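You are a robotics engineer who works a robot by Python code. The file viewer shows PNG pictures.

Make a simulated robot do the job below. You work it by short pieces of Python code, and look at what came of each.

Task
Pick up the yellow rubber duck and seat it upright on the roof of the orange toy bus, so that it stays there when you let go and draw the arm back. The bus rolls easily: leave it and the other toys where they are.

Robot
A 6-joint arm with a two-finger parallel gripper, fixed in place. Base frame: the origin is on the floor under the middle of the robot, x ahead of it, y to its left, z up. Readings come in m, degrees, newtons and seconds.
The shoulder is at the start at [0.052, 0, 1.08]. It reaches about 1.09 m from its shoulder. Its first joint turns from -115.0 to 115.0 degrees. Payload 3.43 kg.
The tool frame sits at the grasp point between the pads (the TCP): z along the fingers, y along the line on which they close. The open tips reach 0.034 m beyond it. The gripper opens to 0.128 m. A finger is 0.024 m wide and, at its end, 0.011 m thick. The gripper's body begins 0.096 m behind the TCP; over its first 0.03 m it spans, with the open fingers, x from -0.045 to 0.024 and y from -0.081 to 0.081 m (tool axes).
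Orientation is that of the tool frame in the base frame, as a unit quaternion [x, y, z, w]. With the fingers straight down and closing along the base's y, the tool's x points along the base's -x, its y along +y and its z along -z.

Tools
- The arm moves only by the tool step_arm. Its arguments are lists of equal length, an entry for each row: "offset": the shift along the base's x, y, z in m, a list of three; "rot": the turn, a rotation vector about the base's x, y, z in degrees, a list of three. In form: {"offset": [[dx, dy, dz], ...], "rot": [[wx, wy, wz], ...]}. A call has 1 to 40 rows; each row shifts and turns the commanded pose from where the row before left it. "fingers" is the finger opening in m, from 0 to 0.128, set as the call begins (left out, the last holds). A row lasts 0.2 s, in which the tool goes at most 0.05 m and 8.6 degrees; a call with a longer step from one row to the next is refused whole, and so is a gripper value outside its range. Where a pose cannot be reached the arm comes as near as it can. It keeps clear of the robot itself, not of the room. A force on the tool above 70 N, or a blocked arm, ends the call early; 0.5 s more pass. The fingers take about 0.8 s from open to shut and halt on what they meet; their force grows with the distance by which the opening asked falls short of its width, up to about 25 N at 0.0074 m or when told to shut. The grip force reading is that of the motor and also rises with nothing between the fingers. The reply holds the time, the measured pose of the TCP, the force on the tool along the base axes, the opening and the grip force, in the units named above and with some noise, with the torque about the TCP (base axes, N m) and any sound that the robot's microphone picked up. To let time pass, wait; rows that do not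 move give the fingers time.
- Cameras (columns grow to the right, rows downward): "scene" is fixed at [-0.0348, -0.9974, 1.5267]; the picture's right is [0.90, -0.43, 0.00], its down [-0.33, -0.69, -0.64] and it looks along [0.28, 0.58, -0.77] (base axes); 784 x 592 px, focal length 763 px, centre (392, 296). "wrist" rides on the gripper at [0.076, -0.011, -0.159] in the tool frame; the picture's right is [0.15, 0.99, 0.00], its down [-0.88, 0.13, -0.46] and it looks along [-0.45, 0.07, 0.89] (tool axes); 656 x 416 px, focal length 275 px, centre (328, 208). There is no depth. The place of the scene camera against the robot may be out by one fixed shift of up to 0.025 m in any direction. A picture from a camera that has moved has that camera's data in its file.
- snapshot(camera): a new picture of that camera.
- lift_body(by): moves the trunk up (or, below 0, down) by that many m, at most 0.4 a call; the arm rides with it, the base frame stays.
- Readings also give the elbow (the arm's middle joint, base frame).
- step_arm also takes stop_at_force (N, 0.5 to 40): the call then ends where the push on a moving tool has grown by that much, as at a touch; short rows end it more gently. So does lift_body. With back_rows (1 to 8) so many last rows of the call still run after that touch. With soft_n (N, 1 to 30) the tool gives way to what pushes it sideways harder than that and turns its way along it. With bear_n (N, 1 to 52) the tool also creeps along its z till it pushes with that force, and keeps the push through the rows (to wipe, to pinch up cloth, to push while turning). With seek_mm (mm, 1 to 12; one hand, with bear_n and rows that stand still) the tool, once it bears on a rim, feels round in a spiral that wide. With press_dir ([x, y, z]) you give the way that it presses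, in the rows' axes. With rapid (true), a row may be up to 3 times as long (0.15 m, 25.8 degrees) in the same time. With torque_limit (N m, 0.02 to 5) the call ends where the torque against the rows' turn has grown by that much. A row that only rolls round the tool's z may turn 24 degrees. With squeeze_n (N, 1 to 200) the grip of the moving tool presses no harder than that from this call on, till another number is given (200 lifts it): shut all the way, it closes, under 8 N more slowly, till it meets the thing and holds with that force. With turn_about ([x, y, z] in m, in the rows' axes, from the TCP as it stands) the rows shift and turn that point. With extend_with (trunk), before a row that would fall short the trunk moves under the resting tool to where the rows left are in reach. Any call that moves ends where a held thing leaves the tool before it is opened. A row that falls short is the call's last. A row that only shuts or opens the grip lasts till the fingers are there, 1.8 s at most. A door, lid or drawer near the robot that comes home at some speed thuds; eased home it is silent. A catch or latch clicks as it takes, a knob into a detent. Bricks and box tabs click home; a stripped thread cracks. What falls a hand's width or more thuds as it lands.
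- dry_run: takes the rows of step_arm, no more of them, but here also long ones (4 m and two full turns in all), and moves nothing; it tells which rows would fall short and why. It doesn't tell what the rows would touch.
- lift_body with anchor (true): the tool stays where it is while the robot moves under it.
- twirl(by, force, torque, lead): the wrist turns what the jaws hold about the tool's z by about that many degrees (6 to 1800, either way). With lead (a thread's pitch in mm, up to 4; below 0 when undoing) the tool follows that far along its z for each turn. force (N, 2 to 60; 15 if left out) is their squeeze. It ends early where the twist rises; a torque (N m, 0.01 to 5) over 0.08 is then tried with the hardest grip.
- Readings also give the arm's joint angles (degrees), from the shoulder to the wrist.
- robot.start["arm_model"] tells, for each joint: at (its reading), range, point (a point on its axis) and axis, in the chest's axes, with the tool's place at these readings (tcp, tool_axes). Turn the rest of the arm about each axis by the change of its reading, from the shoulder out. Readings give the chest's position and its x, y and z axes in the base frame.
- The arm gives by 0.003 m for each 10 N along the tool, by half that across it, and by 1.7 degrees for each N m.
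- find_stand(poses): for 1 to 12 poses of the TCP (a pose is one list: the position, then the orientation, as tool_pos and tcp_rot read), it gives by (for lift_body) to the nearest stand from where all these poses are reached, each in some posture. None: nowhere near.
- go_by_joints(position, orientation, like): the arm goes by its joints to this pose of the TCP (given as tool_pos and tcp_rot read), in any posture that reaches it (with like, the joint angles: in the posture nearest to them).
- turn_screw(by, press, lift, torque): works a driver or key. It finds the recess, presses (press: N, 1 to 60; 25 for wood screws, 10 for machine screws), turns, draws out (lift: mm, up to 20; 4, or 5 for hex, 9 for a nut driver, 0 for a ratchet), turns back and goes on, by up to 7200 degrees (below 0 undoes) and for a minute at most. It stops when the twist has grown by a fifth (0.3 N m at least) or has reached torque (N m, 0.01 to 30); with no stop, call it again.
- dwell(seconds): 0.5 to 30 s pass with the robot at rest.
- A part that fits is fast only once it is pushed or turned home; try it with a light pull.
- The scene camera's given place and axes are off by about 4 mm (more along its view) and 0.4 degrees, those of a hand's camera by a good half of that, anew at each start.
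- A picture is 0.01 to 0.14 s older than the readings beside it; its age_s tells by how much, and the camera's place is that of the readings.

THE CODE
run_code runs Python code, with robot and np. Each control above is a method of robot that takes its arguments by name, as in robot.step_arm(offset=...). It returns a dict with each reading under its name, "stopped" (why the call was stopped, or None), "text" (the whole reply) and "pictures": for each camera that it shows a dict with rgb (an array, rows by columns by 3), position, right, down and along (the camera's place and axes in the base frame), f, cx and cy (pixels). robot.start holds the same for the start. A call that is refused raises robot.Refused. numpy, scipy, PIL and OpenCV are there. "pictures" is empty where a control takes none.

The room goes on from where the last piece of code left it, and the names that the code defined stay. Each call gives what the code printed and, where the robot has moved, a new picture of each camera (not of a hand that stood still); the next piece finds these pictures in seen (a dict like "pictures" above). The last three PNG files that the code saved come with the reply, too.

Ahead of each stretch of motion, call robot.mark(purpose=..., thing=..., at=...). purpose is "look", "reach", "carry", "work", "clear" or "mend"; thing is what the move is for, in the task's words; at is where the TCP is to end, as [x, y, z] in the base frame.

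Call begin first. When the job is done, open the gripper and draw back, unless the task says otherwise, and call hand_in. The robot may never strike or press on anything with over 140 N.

Request:
begin()

```text
The code runs in /workdir/runs/start0.
t: 0.0
tool_pos: [0.4125, -0.3735, 1.0499]
tcp_rot: [0.001, 1.0, 0.0, 0.0]
wrist_force: [-0.1, 0.6, 0.1]
wrist_torque: [-0.03, 0.02, -0.01]
finger_gap: 0.1281
finger_force: 0.0
joint angles: [46.0, 13.3, 0.0, 107.2, 0.0, 59.5, -46.0]
elbow: [0.1464, -0.0952, 1.4811]
trunk travel left (down, up): [-0.595, 0.195]
chest position: [0.0527, -0.001, 1.0793]
chest axes: [[1.0, -0.0004, 0.0], [0.0004, 1.0, 0.0001], [0.0, -0.0001, 1.0]]
at 0 s; pictures: scene, wrist
```

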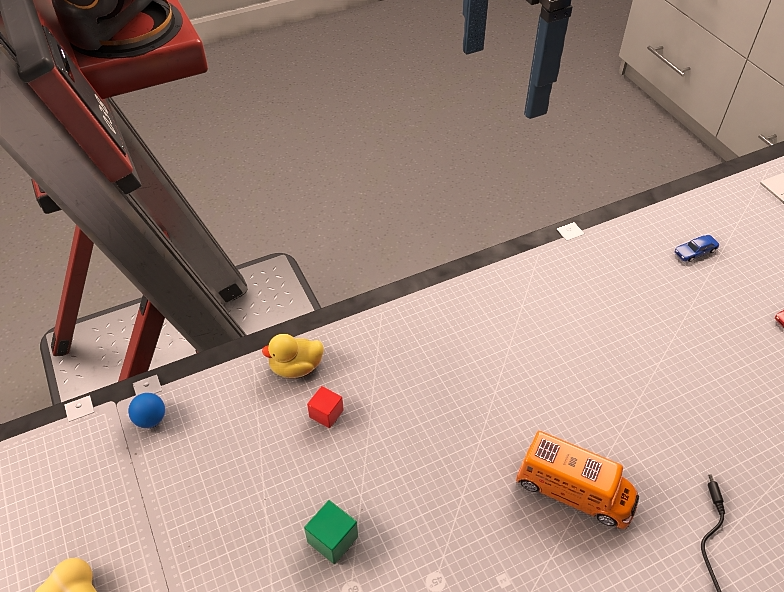

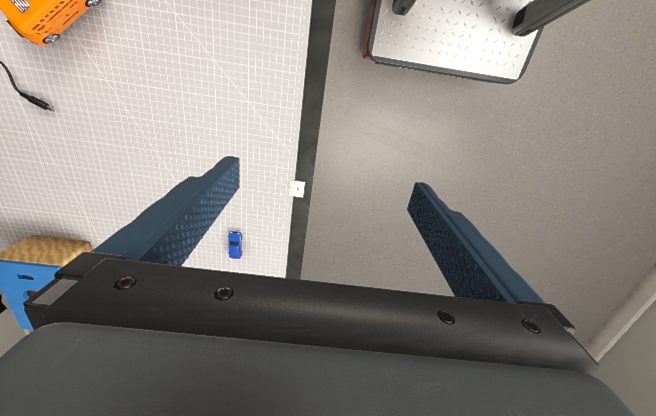

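```python
import pprint, cv2
from PIL import Image
s=robot.start
for k,v in s.items():
    if k!='pictures': print(k, v)
for k,p in s['pictures'].items():
    print(k,{a:b for a,b in p.items() if a!='rgb'})
sc=s['pictures']['scene']; wr0=s['pictures']['wrist']
def crop(p,x0,y0,x1,y1,z,name):
    im=Image.fromarray(p['rgb']).crop((x0,y0,x1,y1)).resize(((x1-x0)*z,(y1-y0)*z),Image.BICUBIC); im.save(name)
crop(sc,240,310,360,440,8,'duck.png')
crop(sc,500,410,660,550,7,'bus.png')
crop(sc,0,500,160,592,6,'y.png')
```

```text
stopped None
text t: 0.0
tool_pos: [0.4125, -0.3735, 1.0499]
tcp_rot: [0.001, 1.0, 0.0, 0.0]
wrist_force: [-0.1, 0.6, 0.1]
wrist_torque: [-0.03, 0.02, -0.01]
finger_gap: 0.1281
finger_force: 0.0
joint angles: [46.0, 13.3, 0.0, 107.2, 0.0, 59.5, -46.0]
elbow: [0.1464, -0.0952, 1.4811]
trunk travel left (down, up): [-0.595, 0.195]
chest position: [0.0527, -0.001, 1.0793]
chest axes: [[1.0, -0.0004, 0.0], [0.0004, 1.0, 0.0001], [0.0, -0.0001, 1.0]]
t 0.0
tool_pos [0.4125, -0.3735, 1.0499]
tcp_rot [0.001, 1.0, 0.0, 0.0]
wrist_force [-0.1, 0.6, 0.1]
wrist_torque [-0.03, 0.02, -0.01]
finger_gap 0.1281
finger_force 0.0
joint angles [46.0, 13.3, 0.0, 107.2, 0.0, 59.5, -46.0]
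elbow [0.1464, -0.0952, 1.4811]
trunk travel left (down, up) [-0.595, 0.195]
chest position [0.0527, -0.001, 1.0793]
chest axes [[1.0, -0.0004, 0.0], [0.0004, 1.0, 0.0001], [0.0, -0.0001, 1.0]]
arm_model {'at': [46.05, 13.28, 0.0, 107.23, 0.0, 59.49, -46.03], 'range': [[-112.0, 112.0], [-18.0, 155.0], [0.0, 0.0], [2.0, 147.0], [-164.0, 164.0], [-115.0, 115.0], [-172.0, 172.0]], 'point': [[0.0, 0.0001, -0.0999], [0.0, 0.0001, 0.0001], [0.0201, -0.0208, 0.1227], [0.0947, -0.0982, 0.3994], [0.1895, -0.1965, 0.3666], [0.3603, -0.3737, 0.2216], [0.3603, -0.3737, 0.1516]], 'axis': [[0.0, -0.0001, -1.0], [0.7199, 0.6941, 0.0], [0.0, 0.0, 0.0], [0.7199, 0.6941, 0.0], [0.598, -0.6203, -0.5076], [0.7199, 0.6941, -0.0001], [0.0, -0.0001, -1.0]], 'slides': [False, False, False, False, False, False, False], 'tcp': [0.3603, -0.3737, -0.0294], 'tool_axes': [[-1.0, 0.0003, 0.0], [0.0003, 1.0, -0.0001], [0.0, -0.0001, -1.0]]}
scene {'position': array([-0.0348, -0.9974,  1.5267]), 'right': array([ 0.9008, -0.4342,  0.    ]), 'down': array([-0.3323, -0.6893, -0.6438]), 'along': array([ 0.2796,  0.5799, -0.7652]), 'f': 762.7, 'cx': 392.0, 'cy': 296.0, 'age_s': 0.097}
wrist {'position': array([ 0.3357, -0.3847,  1.2095]), 'right': array([-0.146 ,  0.9893,  0.0011]), 'down': array([0.8808, 0.1295, 0.4553]), 'along': array([ 0.4503,  0.0674, -0.8903]), 'f': 274.8, 'cx': 328.0, 'cy': 208.0, 'age_s': 0.024}
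at 0 s; pictures: duck.png, bus.png, y.png
```

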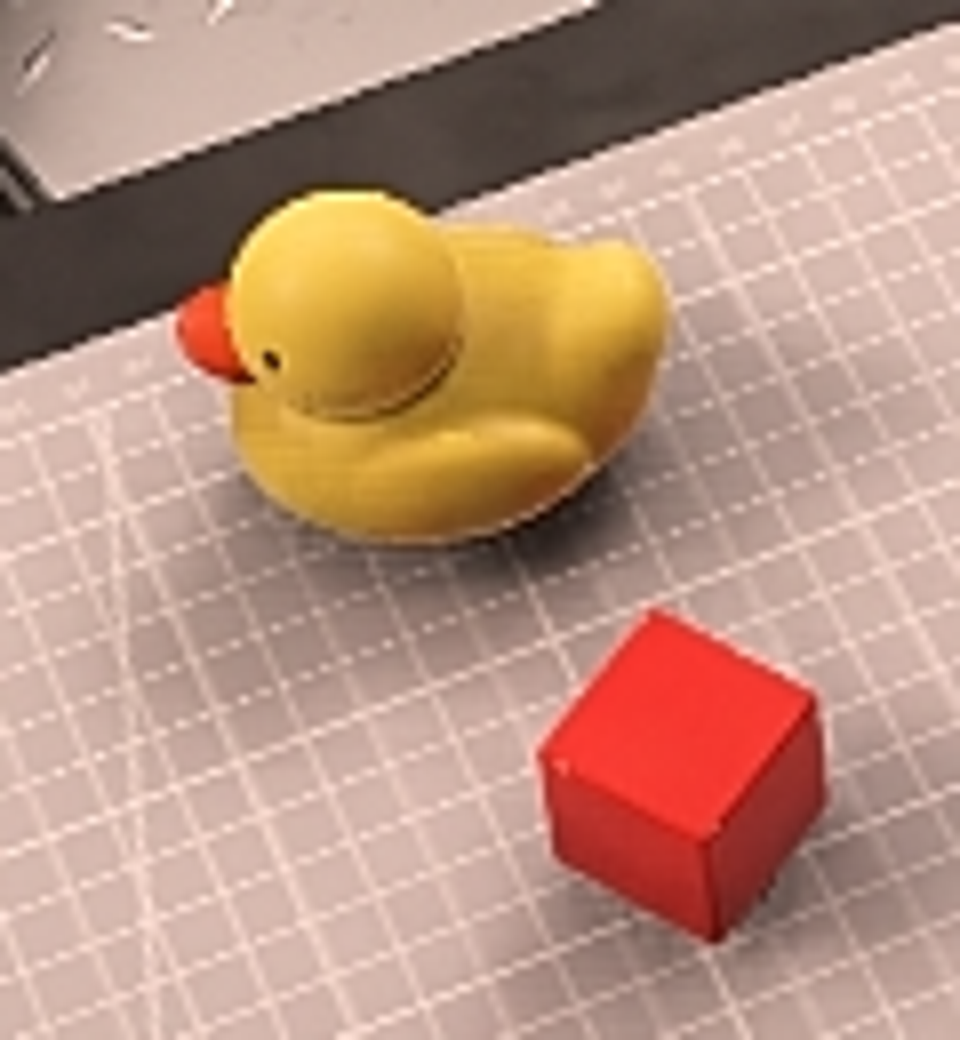

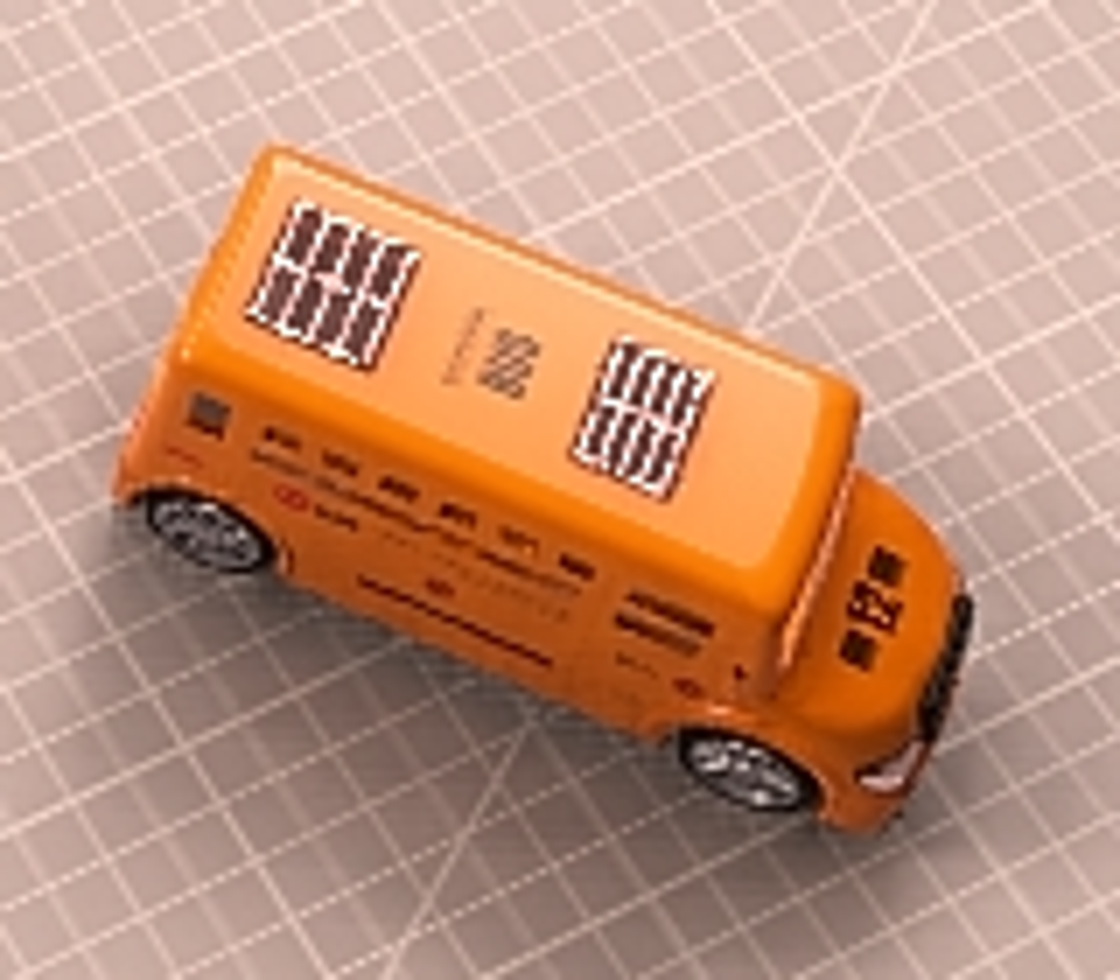

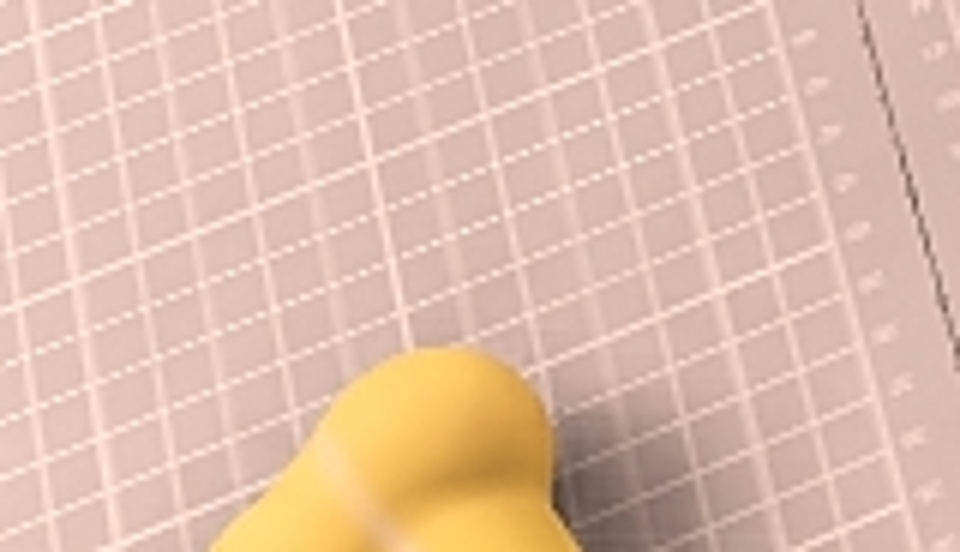

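```python
def ray(p,u,v):
    d=p['along']+p['right']*(u-p['cx'])/p['f']+p['down']*(v-p['cy'])/p['f']
    return np.array(p['position']),d/np.linalg.norm(d)
def onz(p,u,v,z):
    o,d=ray(p,u,v); return o+d*(z-o[2])/d[2]
def tri(obs):
    A=np.zeros((3,3));b=np.zeros(3);rs=[]
    for p,u,v in obs:
        o,d=ray(p,u,v);M=np.eye(3)-np.outer(d,d);A+=M;b+=M@o;rs.append((o,M))
    x=np.linalg.solve(A,b)
    return x,[np.round(M@(x-o),4) for o,M in rs]
def proj(p,X):
    d=np.array(X)-p['position'];z=d@p['along']
    return np.array([p['cx']+p['f']*(d@p['right'])/z,p['cy']+p['f']*(d@p['down'])/z]).T
np.set_printoptions(precision=4,suppress=True)
for a,b in [((570,231),(297.5,189)),((697,246),(235,244)),((711,475),(53,110))]:
    print(tri([(sc,*a),(wr0,*b)]))
crop(wr0,0,0,120,130,8,'w1.png')
crop(wr0,210,160,330,280,8,'w2.png')
crop(sc,540,200,740,290,6,'s2.png')
```

```text
(array([ 0.5353, -0.4094,  0.7494]), [array([ 0.0023, -0.0008,  0.0011]), array([-0.0023,  0.0008, -0.0011])])
(array([ 0.6664, -0.5195,  0.7616]), [array([ 0.0006, -0.0001,  0.0004]), array([-0.0006,  0.0001, -0.0004])])
(array([ 0.4543, -0.799 ,  0.7568]), [array([ 0.0023, -0.0007,  0.0013]), array([-0.0023,  0.0007, -0.0013])])
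at 0 s; pictures: w1.png, w2.png, s2.png
```

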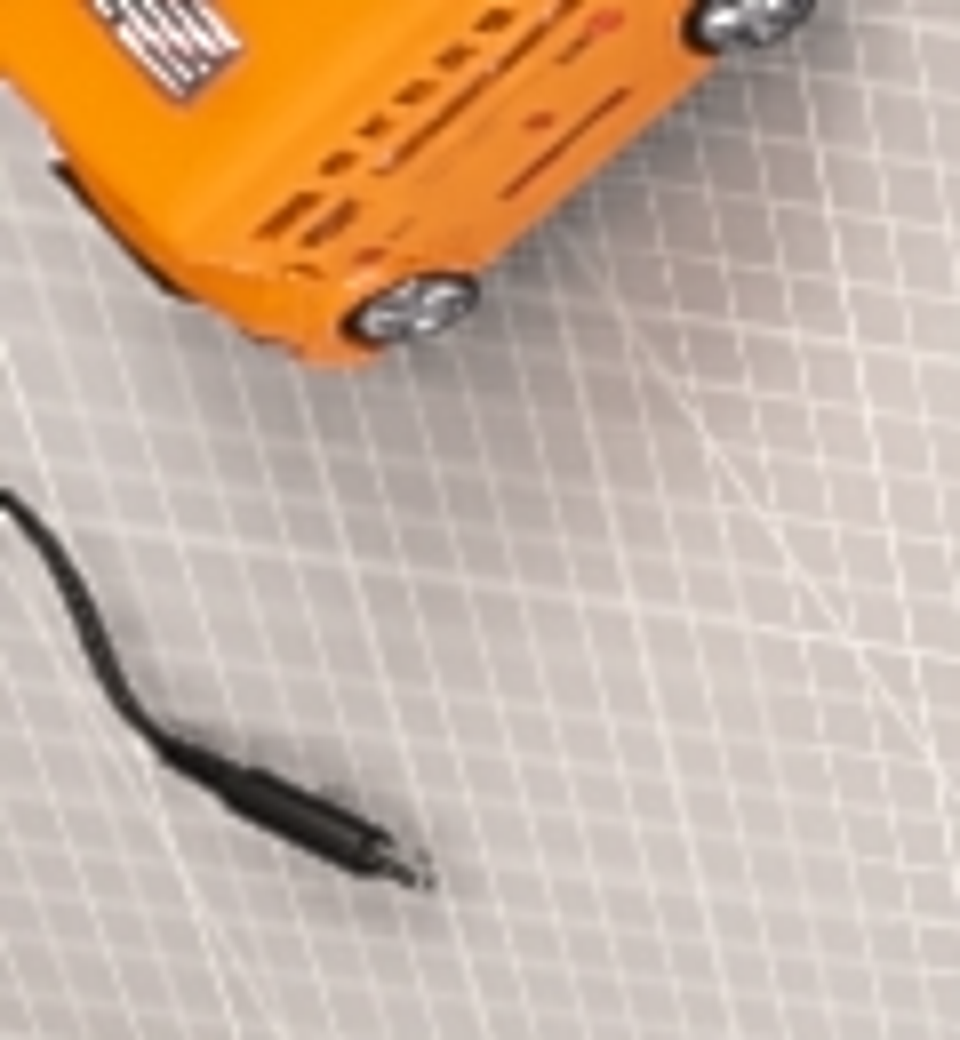

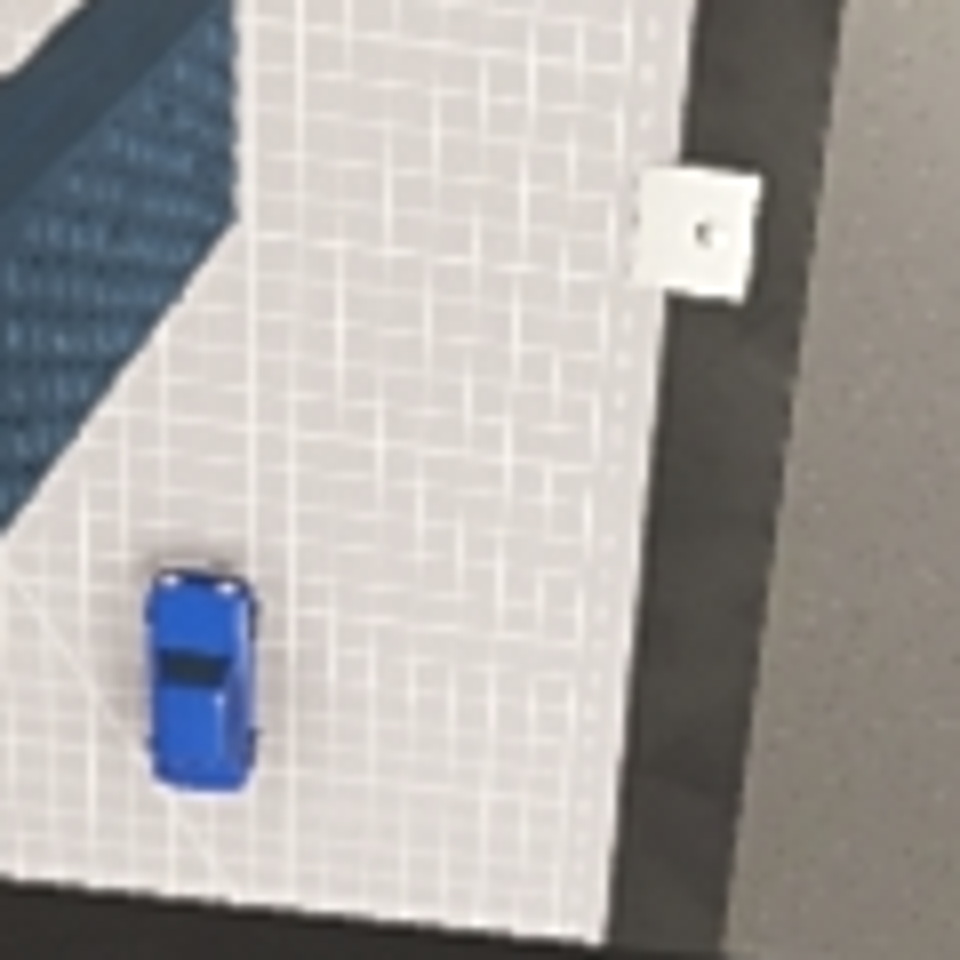

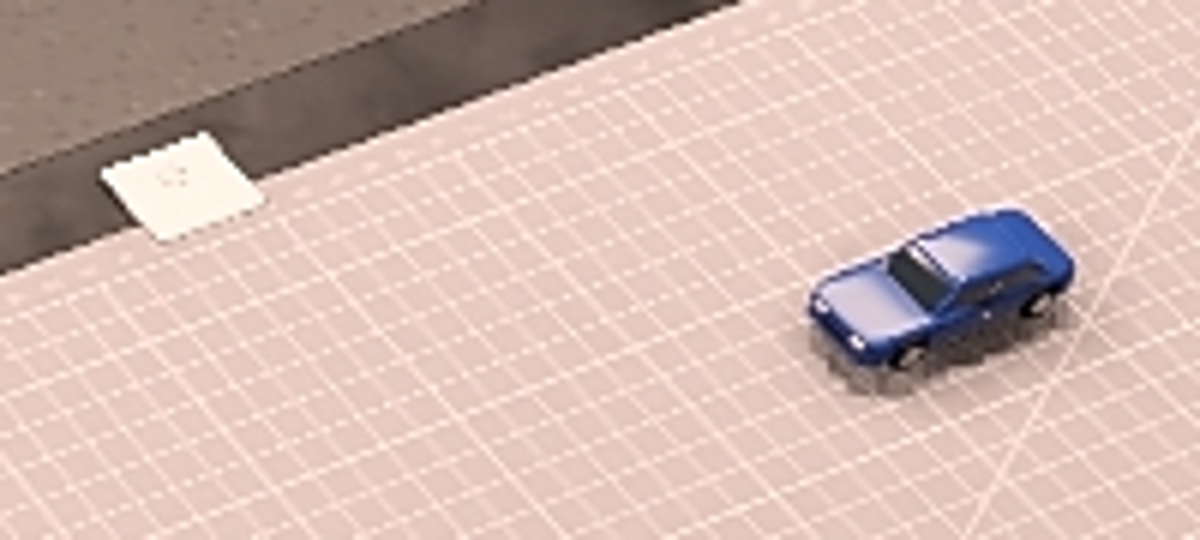

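```python
from PIL import ImageDraw
def ov(p,x0,y0,x1,y1,z,name,pts=[],lines=[]):
    im=Image.fromarray(p['rgb']).crop((x0,y0,x1,y1)).resize(((x1-x0)*z,(y1-y0)*z),Image.BICUBIC)
    d=ImageDraw.Draw(im)
    f=lambda X:tuple((proj(p,X)-[x0,y0])*z)
    for X in pts:
        u,v=f(X); d.ellipse((u-3,v-3,u+3,v+3),outline=(0,255,0))
    for L in lines:
        d.line([f(X) for X in L],fill=(0,255,255))
    im.save(name)
T=np.array(s['tool_pos'])
pts=[T+[a,b*c,-0.034] for a in(-.012,.012) for b in(-1,1) for c in(.064,.075)]
ov(sc,450,0,590,130,7,'f.png',pts)
ov(wr0,180,130,480,240,4,'fw.png',pts)
for n,uv,z in [('head',(283,347),.795),('beak',(263,351),.79),('tail',(317,345),.785),('body',(294,359),.77),('red',(325,400),.78),('green',(331,523),.79),('ball',(147,410),.77),('y',(70,578),.77),('roof',(572,461),.81)]:
    print(n,onz(sc,*uv,z))
print(tri([(sc,500+718/7,410+372/7),(wr0,243/8,47/8)]))
print(tri([(sc,500+668/7,410+500/7),(wr0,185/8,102/8)]))
print(tri([(sc,500+718/7,410+372/7),(wr0,185/8,102/8)]))
print(tri([(sc,500+618/7,410+333/7),(wr0,243/8,47/8)]))
```

```text
head [ 0.0817 -0.458   0.795 ]
beak [ 0.0589 -0.4495  0.79  ]
tail [ 0.1212 -0.4656  0.785 ]
body [ 0.0913 -0.4623  0.77  ]
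red [ 0.101  -0.5386  0.78  ]
green [ 0.0489 -0.6821  0.79  ]
ball [-0.087 -0.456  0.77 ]
y [-0.2034 -0.614   0.77  ]
roof [ 0.2982 -0.7373  0.81  ]
(array([ 0.3253, -0.7502,  0.804 ]), [array([-0.0027,  0.0011, -0.0009]), array([ 0.0027, -0.0011,  0.0009])])
(array([ 0.3235, -0.7636,  0.7933]), [array([ 0.0076, -0.003 ,  0.0027]), array([-0.0076,  0.003 , -0.0027])])
(array([ 0.3289, -0.7532,  0.8086]), [array([ 0.0023, -0.001 ,  0.0009]), array([-0.0023,  0.001 , -0.0009])])
(array([ 0.3199, -0.7418,  0.8088]), [array([ 0.003 , -0.0012,  0.001 ]), array([-0.003 ,  0.0012, -0.001 ])])
at 0 s; pictures: f.png, fw.png
```

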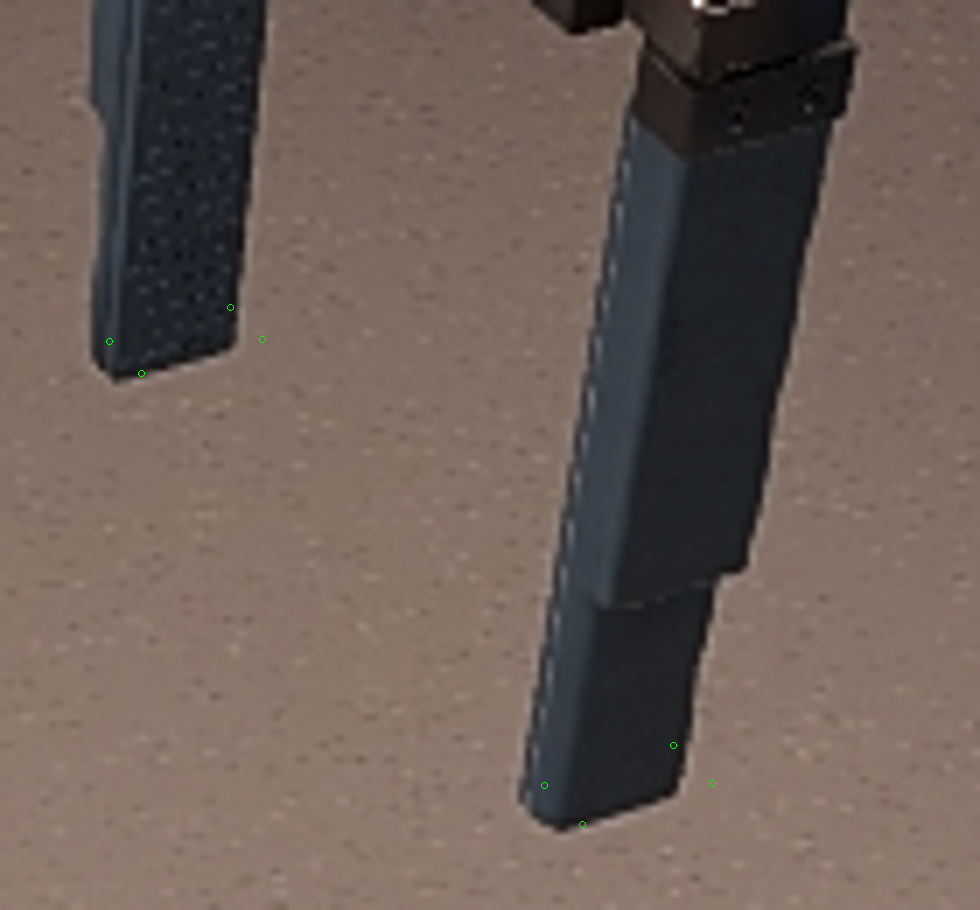

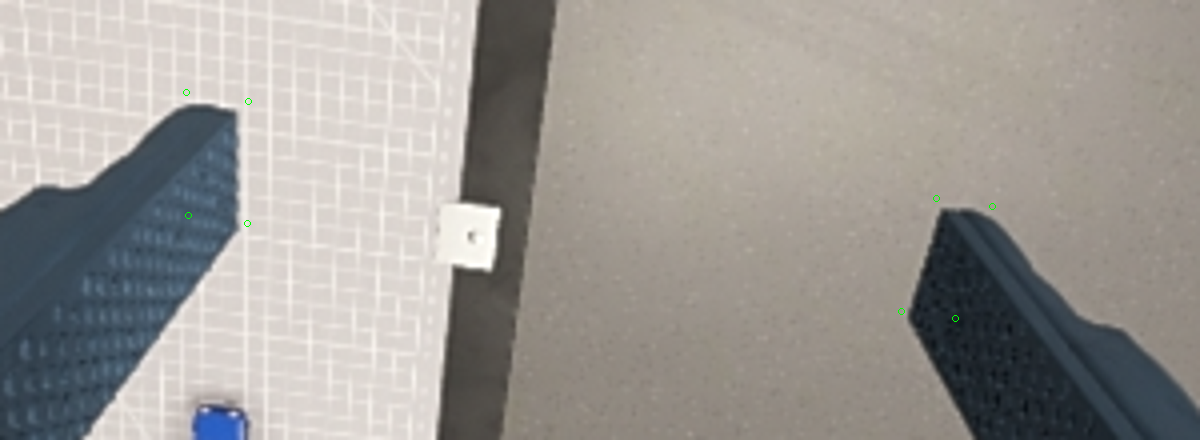

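```python
from scipy.spatial.transform import Rotation as R
def smooth(n):
    t=np.linspace(0,1,n+1); return 3*t**2-2*t**3
def rows(p0,p1,yaw,n,ctrl=None):
    ss=smooth(n)[:,None]; p0=np.array(p0);p1=np.array(p1)
    if ctrl is None: P=p0+(p1-p0)*ss
    elif len(ctrl)==1: P=(1-ss)**2*p0+2*ss*(1-ss)*np.array(ctrl[0])+ss**2*p1
    else: P=(1-ss)**3*p0+3*ss*(1-ss)**2*np.array(ctrl[0])+3*ss**2*(1-ss)*np.array(ctrl[1])+ss**3*p1
    return dict(offset=np.diff(P,axis=0).tolist(),rot=[[0,0,float(a)] for a in np.diff(ss[:,0])*yaw])
cmd=np.array(s['tool_pos'])
tgt=np.array([0.096,-0.464,0.875])
rw=rows(cmd,tgt,-15,14,[[0.13,-0.455,1.0]])
print(np.linalg.norm(rw['offset'],axis=1).max())
d=robot.dry_run(**rw); print(d['text'])
```

```text
0.04487948161576499
every row is in reach
at 0 s; pictures: scene, wrist
```

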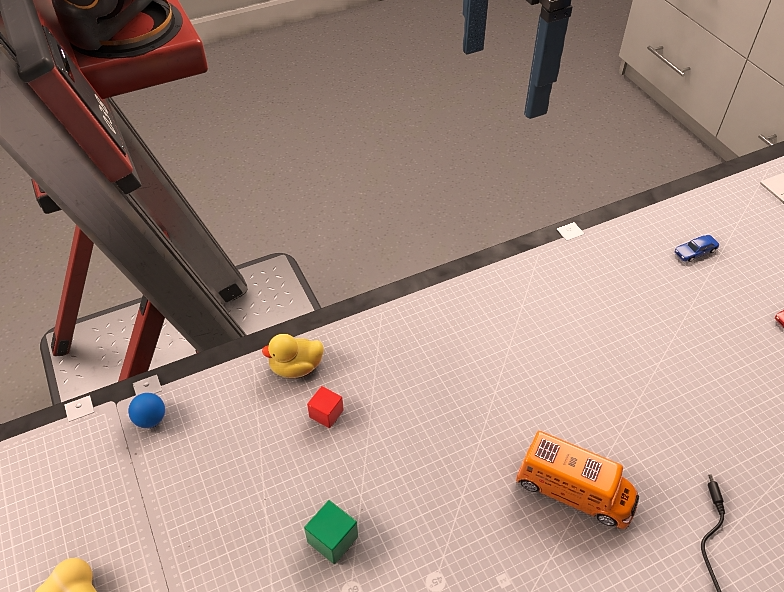

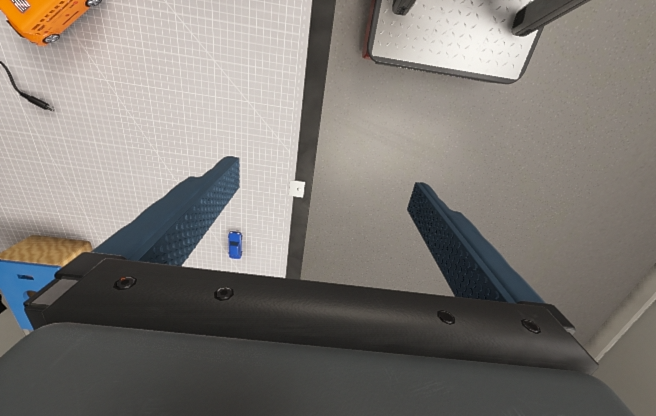

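```python
robot.mark(purpose="reach",thing="yellow rubber duck",at=tgt.tolist())
r1=robot.step_arm(**rw,fingers=0.075); print(r1['text']); cmd=tgt.copy()
```

```text
t: 3.1
tool_pos: [0.096, -0.4653, 0.8749]
tcp_rot: [0.128, 0.992, -0.001, 0.0]
wrist_force: [-0.2, 0.6, 0.5]
wrist_torque: [-0.01, -0.03, 0.02]
finger_gap: 0.0754
finger_force: 0.1
joint angles: [84.6, 22.5, 0.0, 123.6, -0.1, 33.8, -69.8]
elbow: [0.072, -0.2, 1.4527]
joints allow a turn about the tool's z of: [240.0, -100.0]
trunk travel left (down, up): [-0.595, 0.195]
chest position: [0.0527, -0.001, 1.0793]
chest axes: [[1.0, 0.0, 0.0], [0.0, 1.0, 0.0001], [0.0, -0.0001, 1.0]]
at 3 s; pictures: scene, wrist
```

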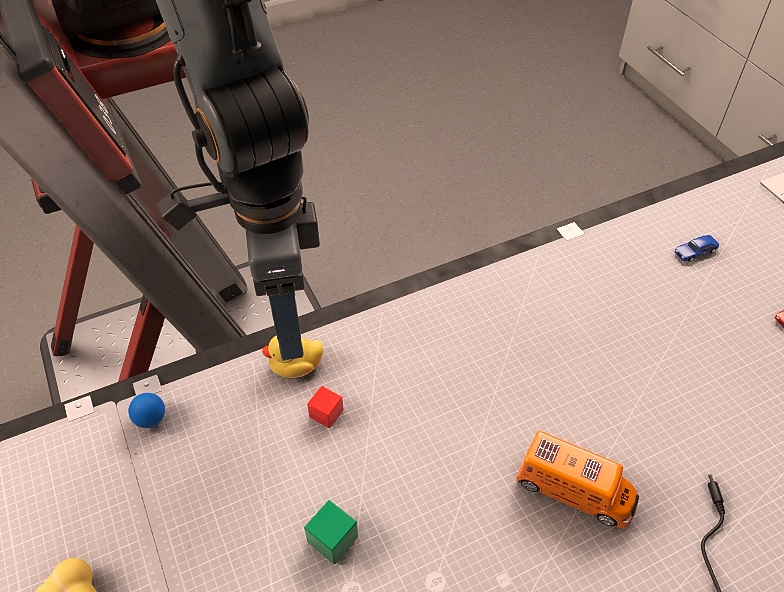

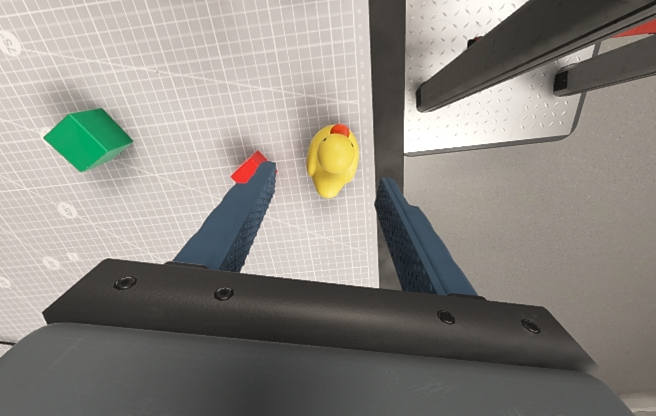

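```python
wr1=seen['wrist']; sc1=seen['scene']
print({a:b for a,b in wr1.items() if a!='rgb'})
crop(wr1,290,110,380,210,10,'d1.png')
crop(wr1,30,90,150,190,8,'g1.png')
crop(sc,290,490,380,580,10,'g0.png')
```

```text
{'position': array([ 0.0187, -0.456 ,  1.0344]), 'right': array([ 0.1111,  0.9938, -0.0007]), 'down': array([ 0.8849, -0.0986,  0.4552]), 'along': array([ 0.4524, -0.0512, -0.8904]), 'f': 274.8, 'cx': 328.0, 'cy': 208.0, 'age_s': 0.038}
at 3 s; pictures: d1.png, g1.png, g0.png
```

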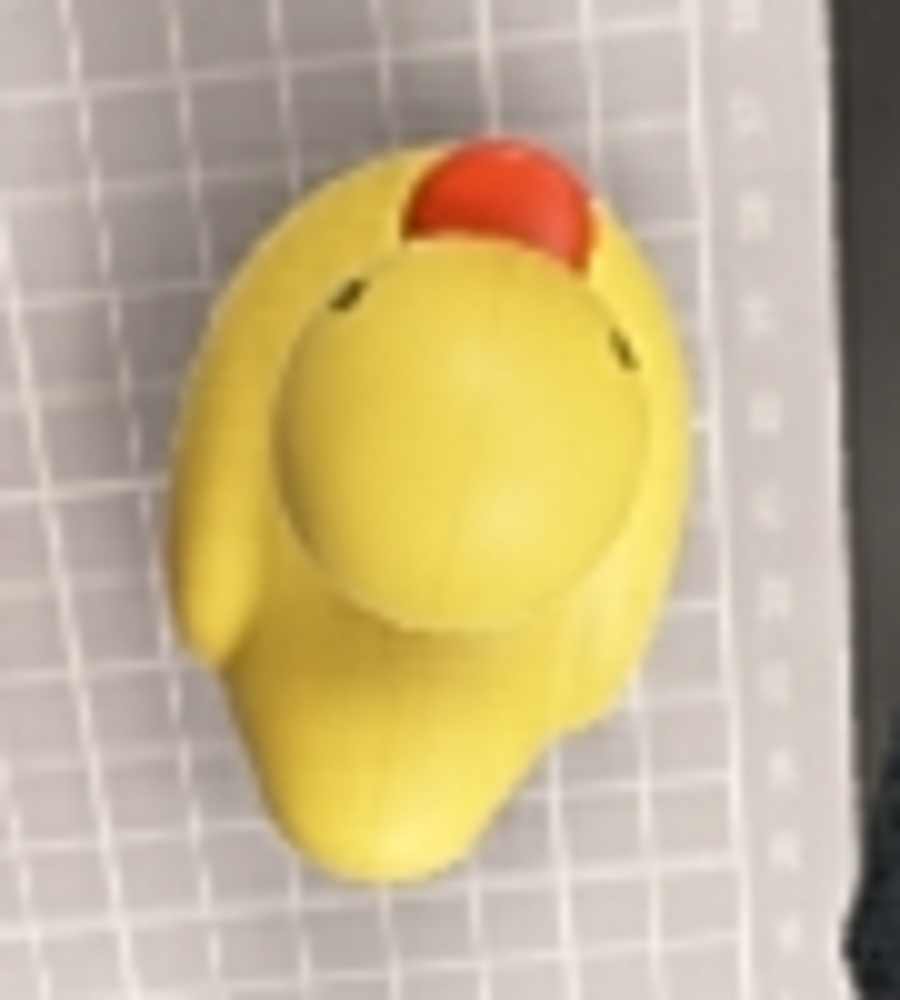

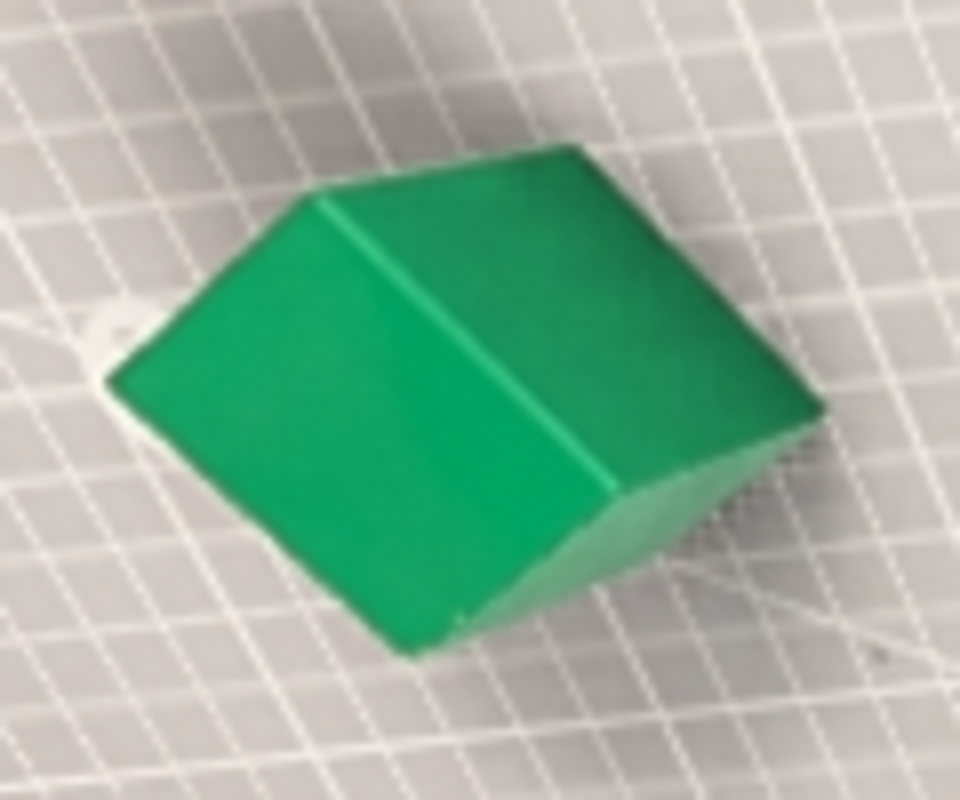

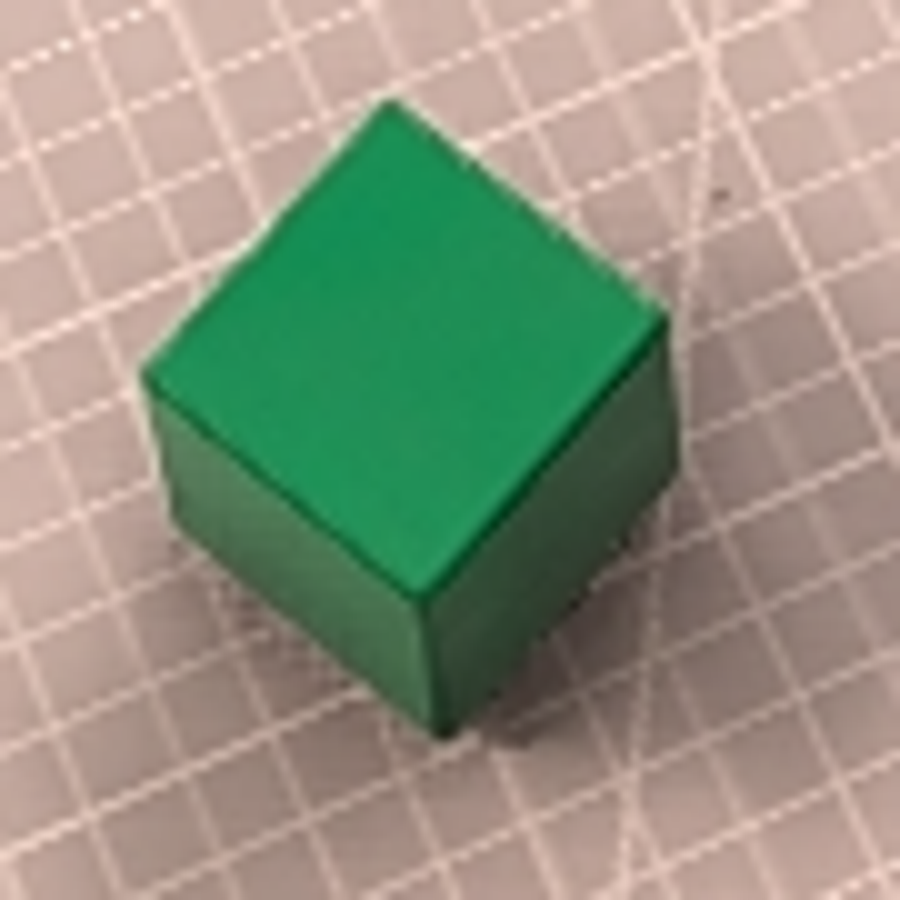

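```python
C1={'g+y':((329,499.7),(30+618/8,90+493/8)),'g-x':((304,527.3),(30+315/8,90+190/8)),'g-y':((332.5,550),(30+103/8,90+380/8)),'g+x':((357,521.5),(30+408/8,90+662/8)),
'speck':((362.1,509.5),(140,90+655/8)),'head':((240+347/8,310+303/8),(336.2,153.5)),'eye':((240+270/8,355),(324.7,139.6))}
for k,(a,b) in C1.items(): print(k,tri([(sc,*a),(wr1,*b)]))
def ortho(p,x0,x1,y0,y1,z,res=0.0005):
    xs=np.arange(x0,x1,res); ys=np.arange(y1,y0,-res)
    X,Y=np.meshgrid(xs,ys); P=np.stack([X,Y,np.full_like(X,z)],-1).reshape(-1,3)
    uv=proj(p,P).reshape(*X.shape,2).astype(np.float32)-0.5
    return cv2.remap(p['rgb'],uv[...,0],uv[...,1],cv2.INTER_CUBIC)
Image.fromarray(ortho(sc,-0.05,0.45,-0.85,-0.38,.752)).save('o0.png')
Image.fromarray(ortho(wr1,-0.05,0.45,-0.85,-0.38,.752)).save('o1.png')
T=np.array(r1['tool_pos']);Rt=R.from_quat(r1['tcp_rot'])
pts=[T+Rt.apply([a,b*c,0.034]) for a in(-.012,.012) for b in(-1,1) for c in(.0377,.0487)]
ov(sc1,240,260,340,380,8,'f.png',pts)
```

```text
g+y (array([ 0.0598, -0.6592,  0.7932]), [array([0.0034, 0.0002, 0.0005]), array([-0.0034, -0.0002, -0.0005])])
g-x (array([ 0.0257, -0.6757,  0.7929]), [array([ 0.0032, -0.0001,  0.0002]), array([-0.0032,  0.0001, -0.0002])])
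g-y (array([ 0.0421, -0.7094,  0.7928]), [array([0.003 , 0.    , 0.0003]), array([-0.003 , -0.    , -0.0003])])
g+x (array([ 0.0761, -0.6928,  0.7931]), [array([0.0033, 0.0002, 0.0006]), array([-0.0033, -0.0002, -0.0006])])
speck (array([ 0.0919, -0.6671,  0.755 ]), [array([0.0031, 0.0003, 0.0006]), array([-0.0031, -0.0003, -0.0006])])
head (array([ 0.0847, -0.457 ,  0.7931]), [array([0.0027, 0.0005, 0.0008]), array([-0.0027, -0.0005, -0.0008])])
eye (array([ 0.0702, -0.4654,  0.7977]), [array([0.0028, 0.0003, 0.0006]), array([-0.0028, -0.0003, -0.0006])])
at 3 s; pictures: o0.png, o1.png, f.png
```

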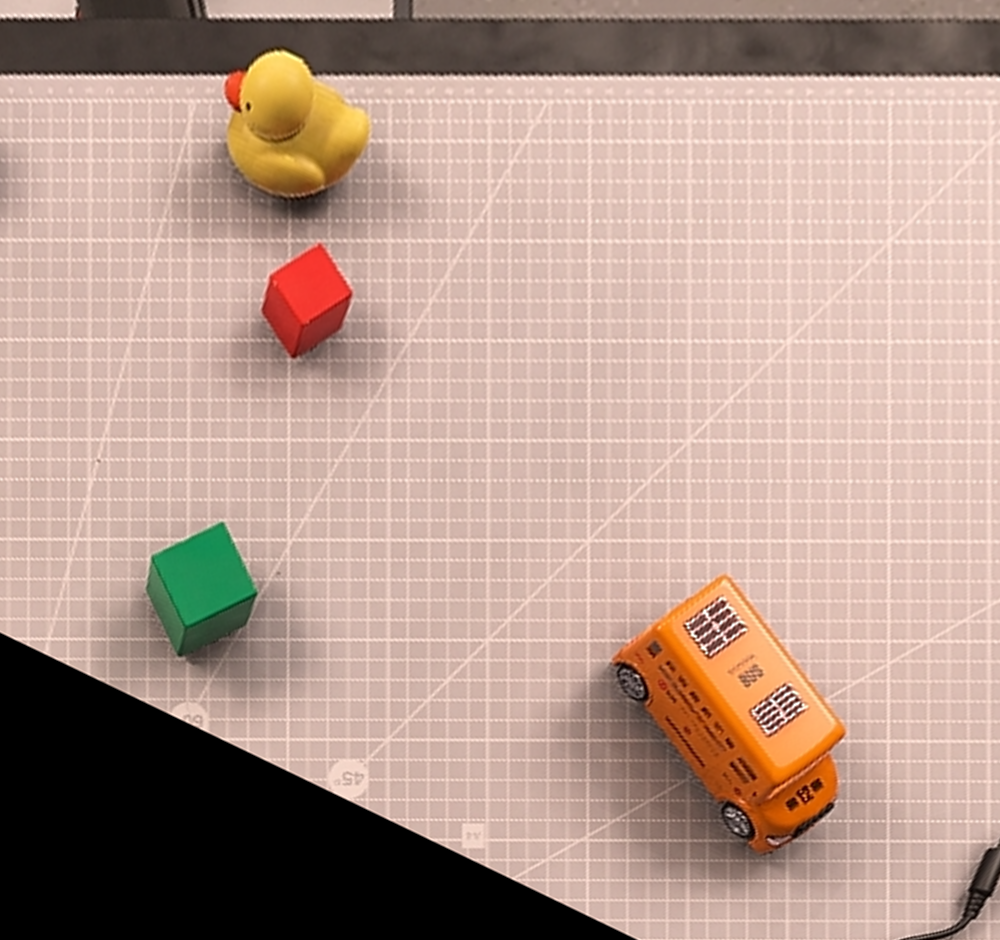

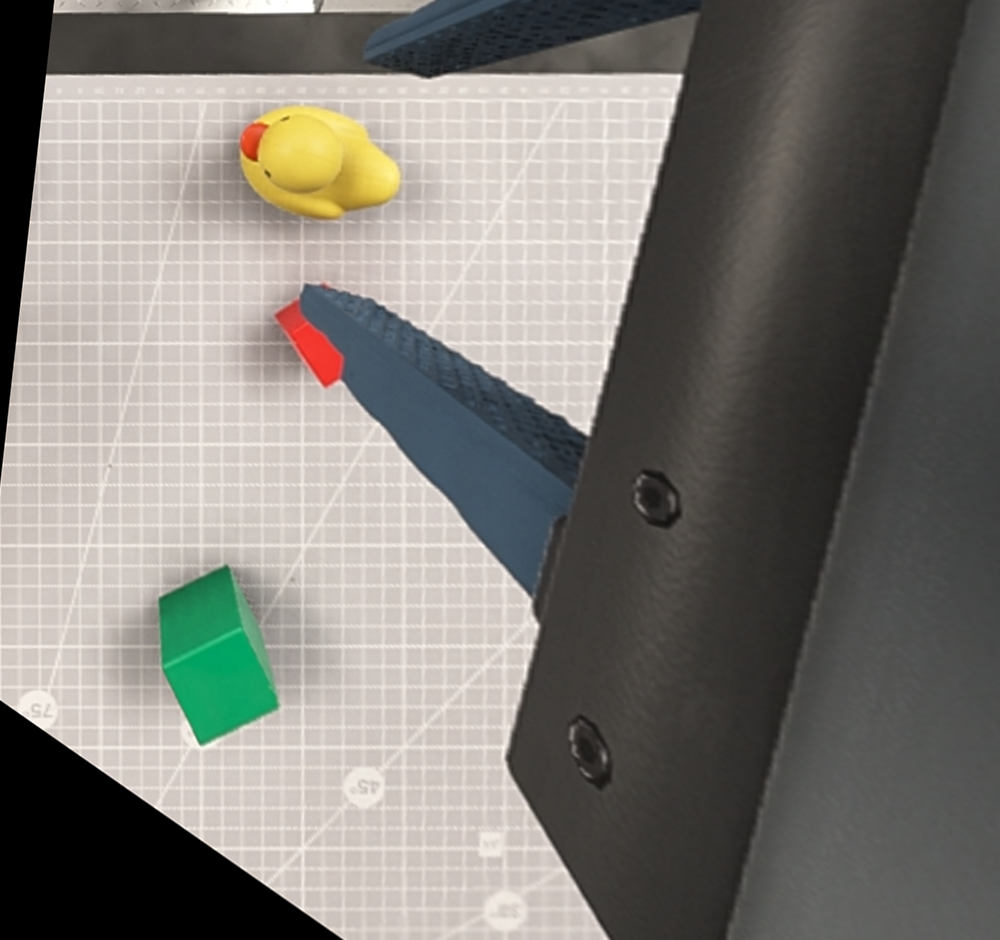

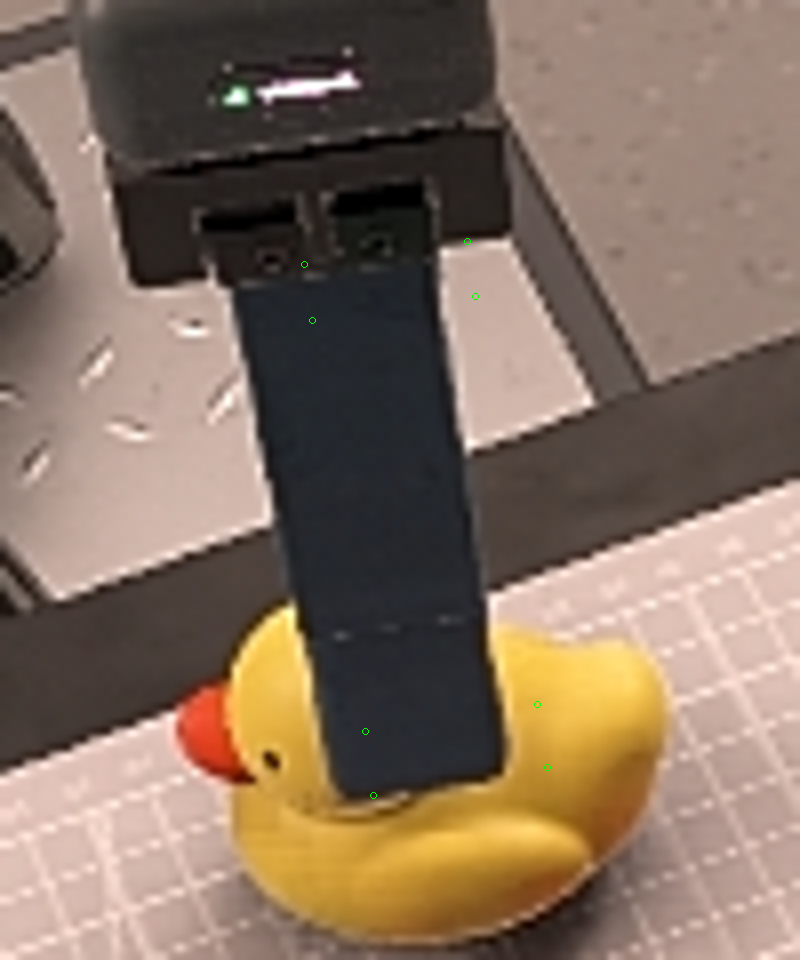

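```python
from scipy.optimize import least_squares
def adj(p,dt,dr,cam_frame):
    M=np.stack([p['right'],p['down'],p['along']],1)
    q=dict(p); M2=M@R.from_rotvec(dr).as_matrix()
    q['position']=np.array(p['position'])+(M@dt if cam_frame else dt)
    q['right'],q['down'],q['along']=M2.T; return q
def opx(p,u,v): return tuple(proj(p,[-0.05+(u-.5)*.0005,-0.38-(v-.5)*.0005,.752]))
obs=[] # (name, flat, [(cam,u,v)])
for k,(a,b) in C1.items(): obs.append((k,k=='speck',[('s',*a),('w1',*b)]))
for k,a,b in [('45',(348,777),(363,787)),('A4',(474,835),(490.5,845)),('sp2',(98.5,461),(109,466)),('l60',(548,101),(563,101)),('l75',(195,101),(206,101))]:
    obs.append((k,True,[('s',*opx(sc,*a)),('w1',*opx(wr1,*b))]))
obs+= [('clip1',False,[('s',540+100/6,200+172/6),('w0',210+762/8,160+174/8)]),('clip2',False,[('s',540+205/6,200+131/6),('w0',210+743/8,160+303/8)]),
('plug',False,[('s',711,475),('w0',53,110)]),('pan',False,[('s',500+718/7,410+372/7),('w0',243/8,47/8)]),('pan2',False,[('s',500+668/7,410+500/7),('w0',185/8,102/8)])][:3]
T0=np.array(s['tool_pos'])
known=[(T0+[0,-.075,-.034],(450+(558+682)/14,(833+793)/14)),(T0+[0,.064,-.034],(450+(115+237)/14,(382+349)/14)),(T+Rt.apply([0,-.0487,.034]),(240+(338+510)/16,260+(803+775)/16))]
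def cams(x): return {'s':adj(sc,x[0:3],x[3:6],False),'w0':adj(wr0,x[6:9],x[9:12],True),'w1':adj(wr1,x[6:9],x[9:12],True)}
def res(x):
    c=cams(x); out=[x[0:3]/.012,x[3:6]/np.radians(.3),x[6:9]/.002,x[9:12]/np.radians(.2)]
    for i,(k,flat,o) in enumerate(obs):
        X=x[13+3*i:16+3*i]
        for n,u,v in o: out.append((proj(c[n],X)-[u,v])/.5)
        if flat: out.append([(X[2]-x[12])/.0002])
        if k.startswith('clip'): out.append([(X[2]-x[12]-.001)/.001])
    for X,uv in known: out.append((proj(c['s'],X)-uv)/1.2)
    return np.concatenate(out)
c0=cams(np.zeros(12))
x0=np.concatenate([np.zeros(12),[.755]]+[tri([(c0[n],u,v) for n,u,v in o])[0] for k,f,o in obs])
sol=least_squares(res,x0,x_scale=0.001); x=sol.x; print(x[:13],sol.cost)
print('sd',np.sqrt(np.diag(np.linalg.inv(sol.jac.T@sol.jac)))[:13])
for i,(k,f,o) in enumerate(obs): print(k,x[13+3*i:16+3*i])
c=cams(x); S,W0,W1=c['s'],c['w0'],c['w1']; zt=x[12]; xcal=x[:13].copy()
for a,b in [((718,372),(243,47)),((668,500),(185,102)),((718,372),(185,102)),((618,333),(243,47))]:
    print(tri([(S,500+a[0]/7,410+a[1]/7),(W0,b[0]/8,b[1]/8)]))
for n,uv,z in [('eyeL',(324.7,139.6),.797),('eyeR',(352.3,145),.797),('beak',(341,123.3),.79),('tail',(327.5,198.5),.785),('wingL',(307,160),.775),('wingR',(359,160),.775),('wtL',(311,176.5),.778),('wtR',(347,183.5),.778)]:
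    print(n,onz(W1,*uv,z))
Image.fromarray(ortho(W1,0.05,0.15,-0.51,-0.41,.773,0.0001)).save('o1.png')
```

```text
[ 0.0064 -0.0035 -0.0003  0.0024 -0.003  -0.0011 -0.0013 -0.0011  0.0011
  0.0009  0.0001  0.0005  0.7541] 3.5560470077507733
sd [0.0029 0.0027 0.003  0.0033 0.0035 0.0021 0.0014 0.0012 0.0014 0.0026
 0.0026 0.0023 0.0015]
g+y [ 0.0619 -0.6599  0.7923]
g-x [ 0.0278 -0.6764  0.7921]
g-y [ 0.0442 -0.7102  0.7919]
g+x [ 0.0783 -0.6937  0.792 ]
speck [ 0.094  -0.6679  0.7541]
head [ 0.0866 -0.4577  0.7924]
eye [ 0.072  -0.4662  0.7974]
45 [ 0.1287 -0.7698  0.7542]
A4 [ 0.1916 -0.7985  0.7541]
sp2 [ 0.0037 -0.612   0.7541]
l60 [ 0.2277 -0.4317  0.7541]
l75 [ 0.0515 -0.4318  0.7541]
clip1 [ 0.5189 -0.3996  0.7547]
clip2 [ 0.5495 -0.3997  0.7552]
plug [ 0.4553 -0.7991  0.7586]
(array([ 0.327 , -0.7504,  0.8057]), [array([-0.0051,  0.0022, -0.0018]), array([ 0.0051, -0.0022,  0.0018])])
(array([ 0.3252, -0.7638,  0.7949]), [array([ 0.0051, -0.002 ,  0.0018]), array([-0.0051,  0.002 , -0.0018])])
(array([ 0.3306, -0.7535,  0.8102]), [array([-0.0001,  0.0001, -0.0001]), array([ 0.0001, -0.0001,  0.0001])])
(array([ 0.3216, -0.742 ,  0.8104]), [array([ 0.0005, -0.0002,  0.0002]), array([-0.0005,  0.0002, -0.0002])])
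eyeL [ 0.0721 -0.4663  0.797 ]
eyeR [ 0.0794 -0.4431  0.797 ]
beak [ 0.0614 -0.451   0.79  ]
tail [ 0.1331 -0.4708  0.785 ]
wingL [ 0.0948 -0.4864  0.775 ]
wingR [ 0.1004 -0.4364  0.775 ]
wtL [ 0.1109 -0.4846  0.778 ]
wtR [ 0.1222 -0.45    0.778 ]
at 3 s; pictures: o1.png
```

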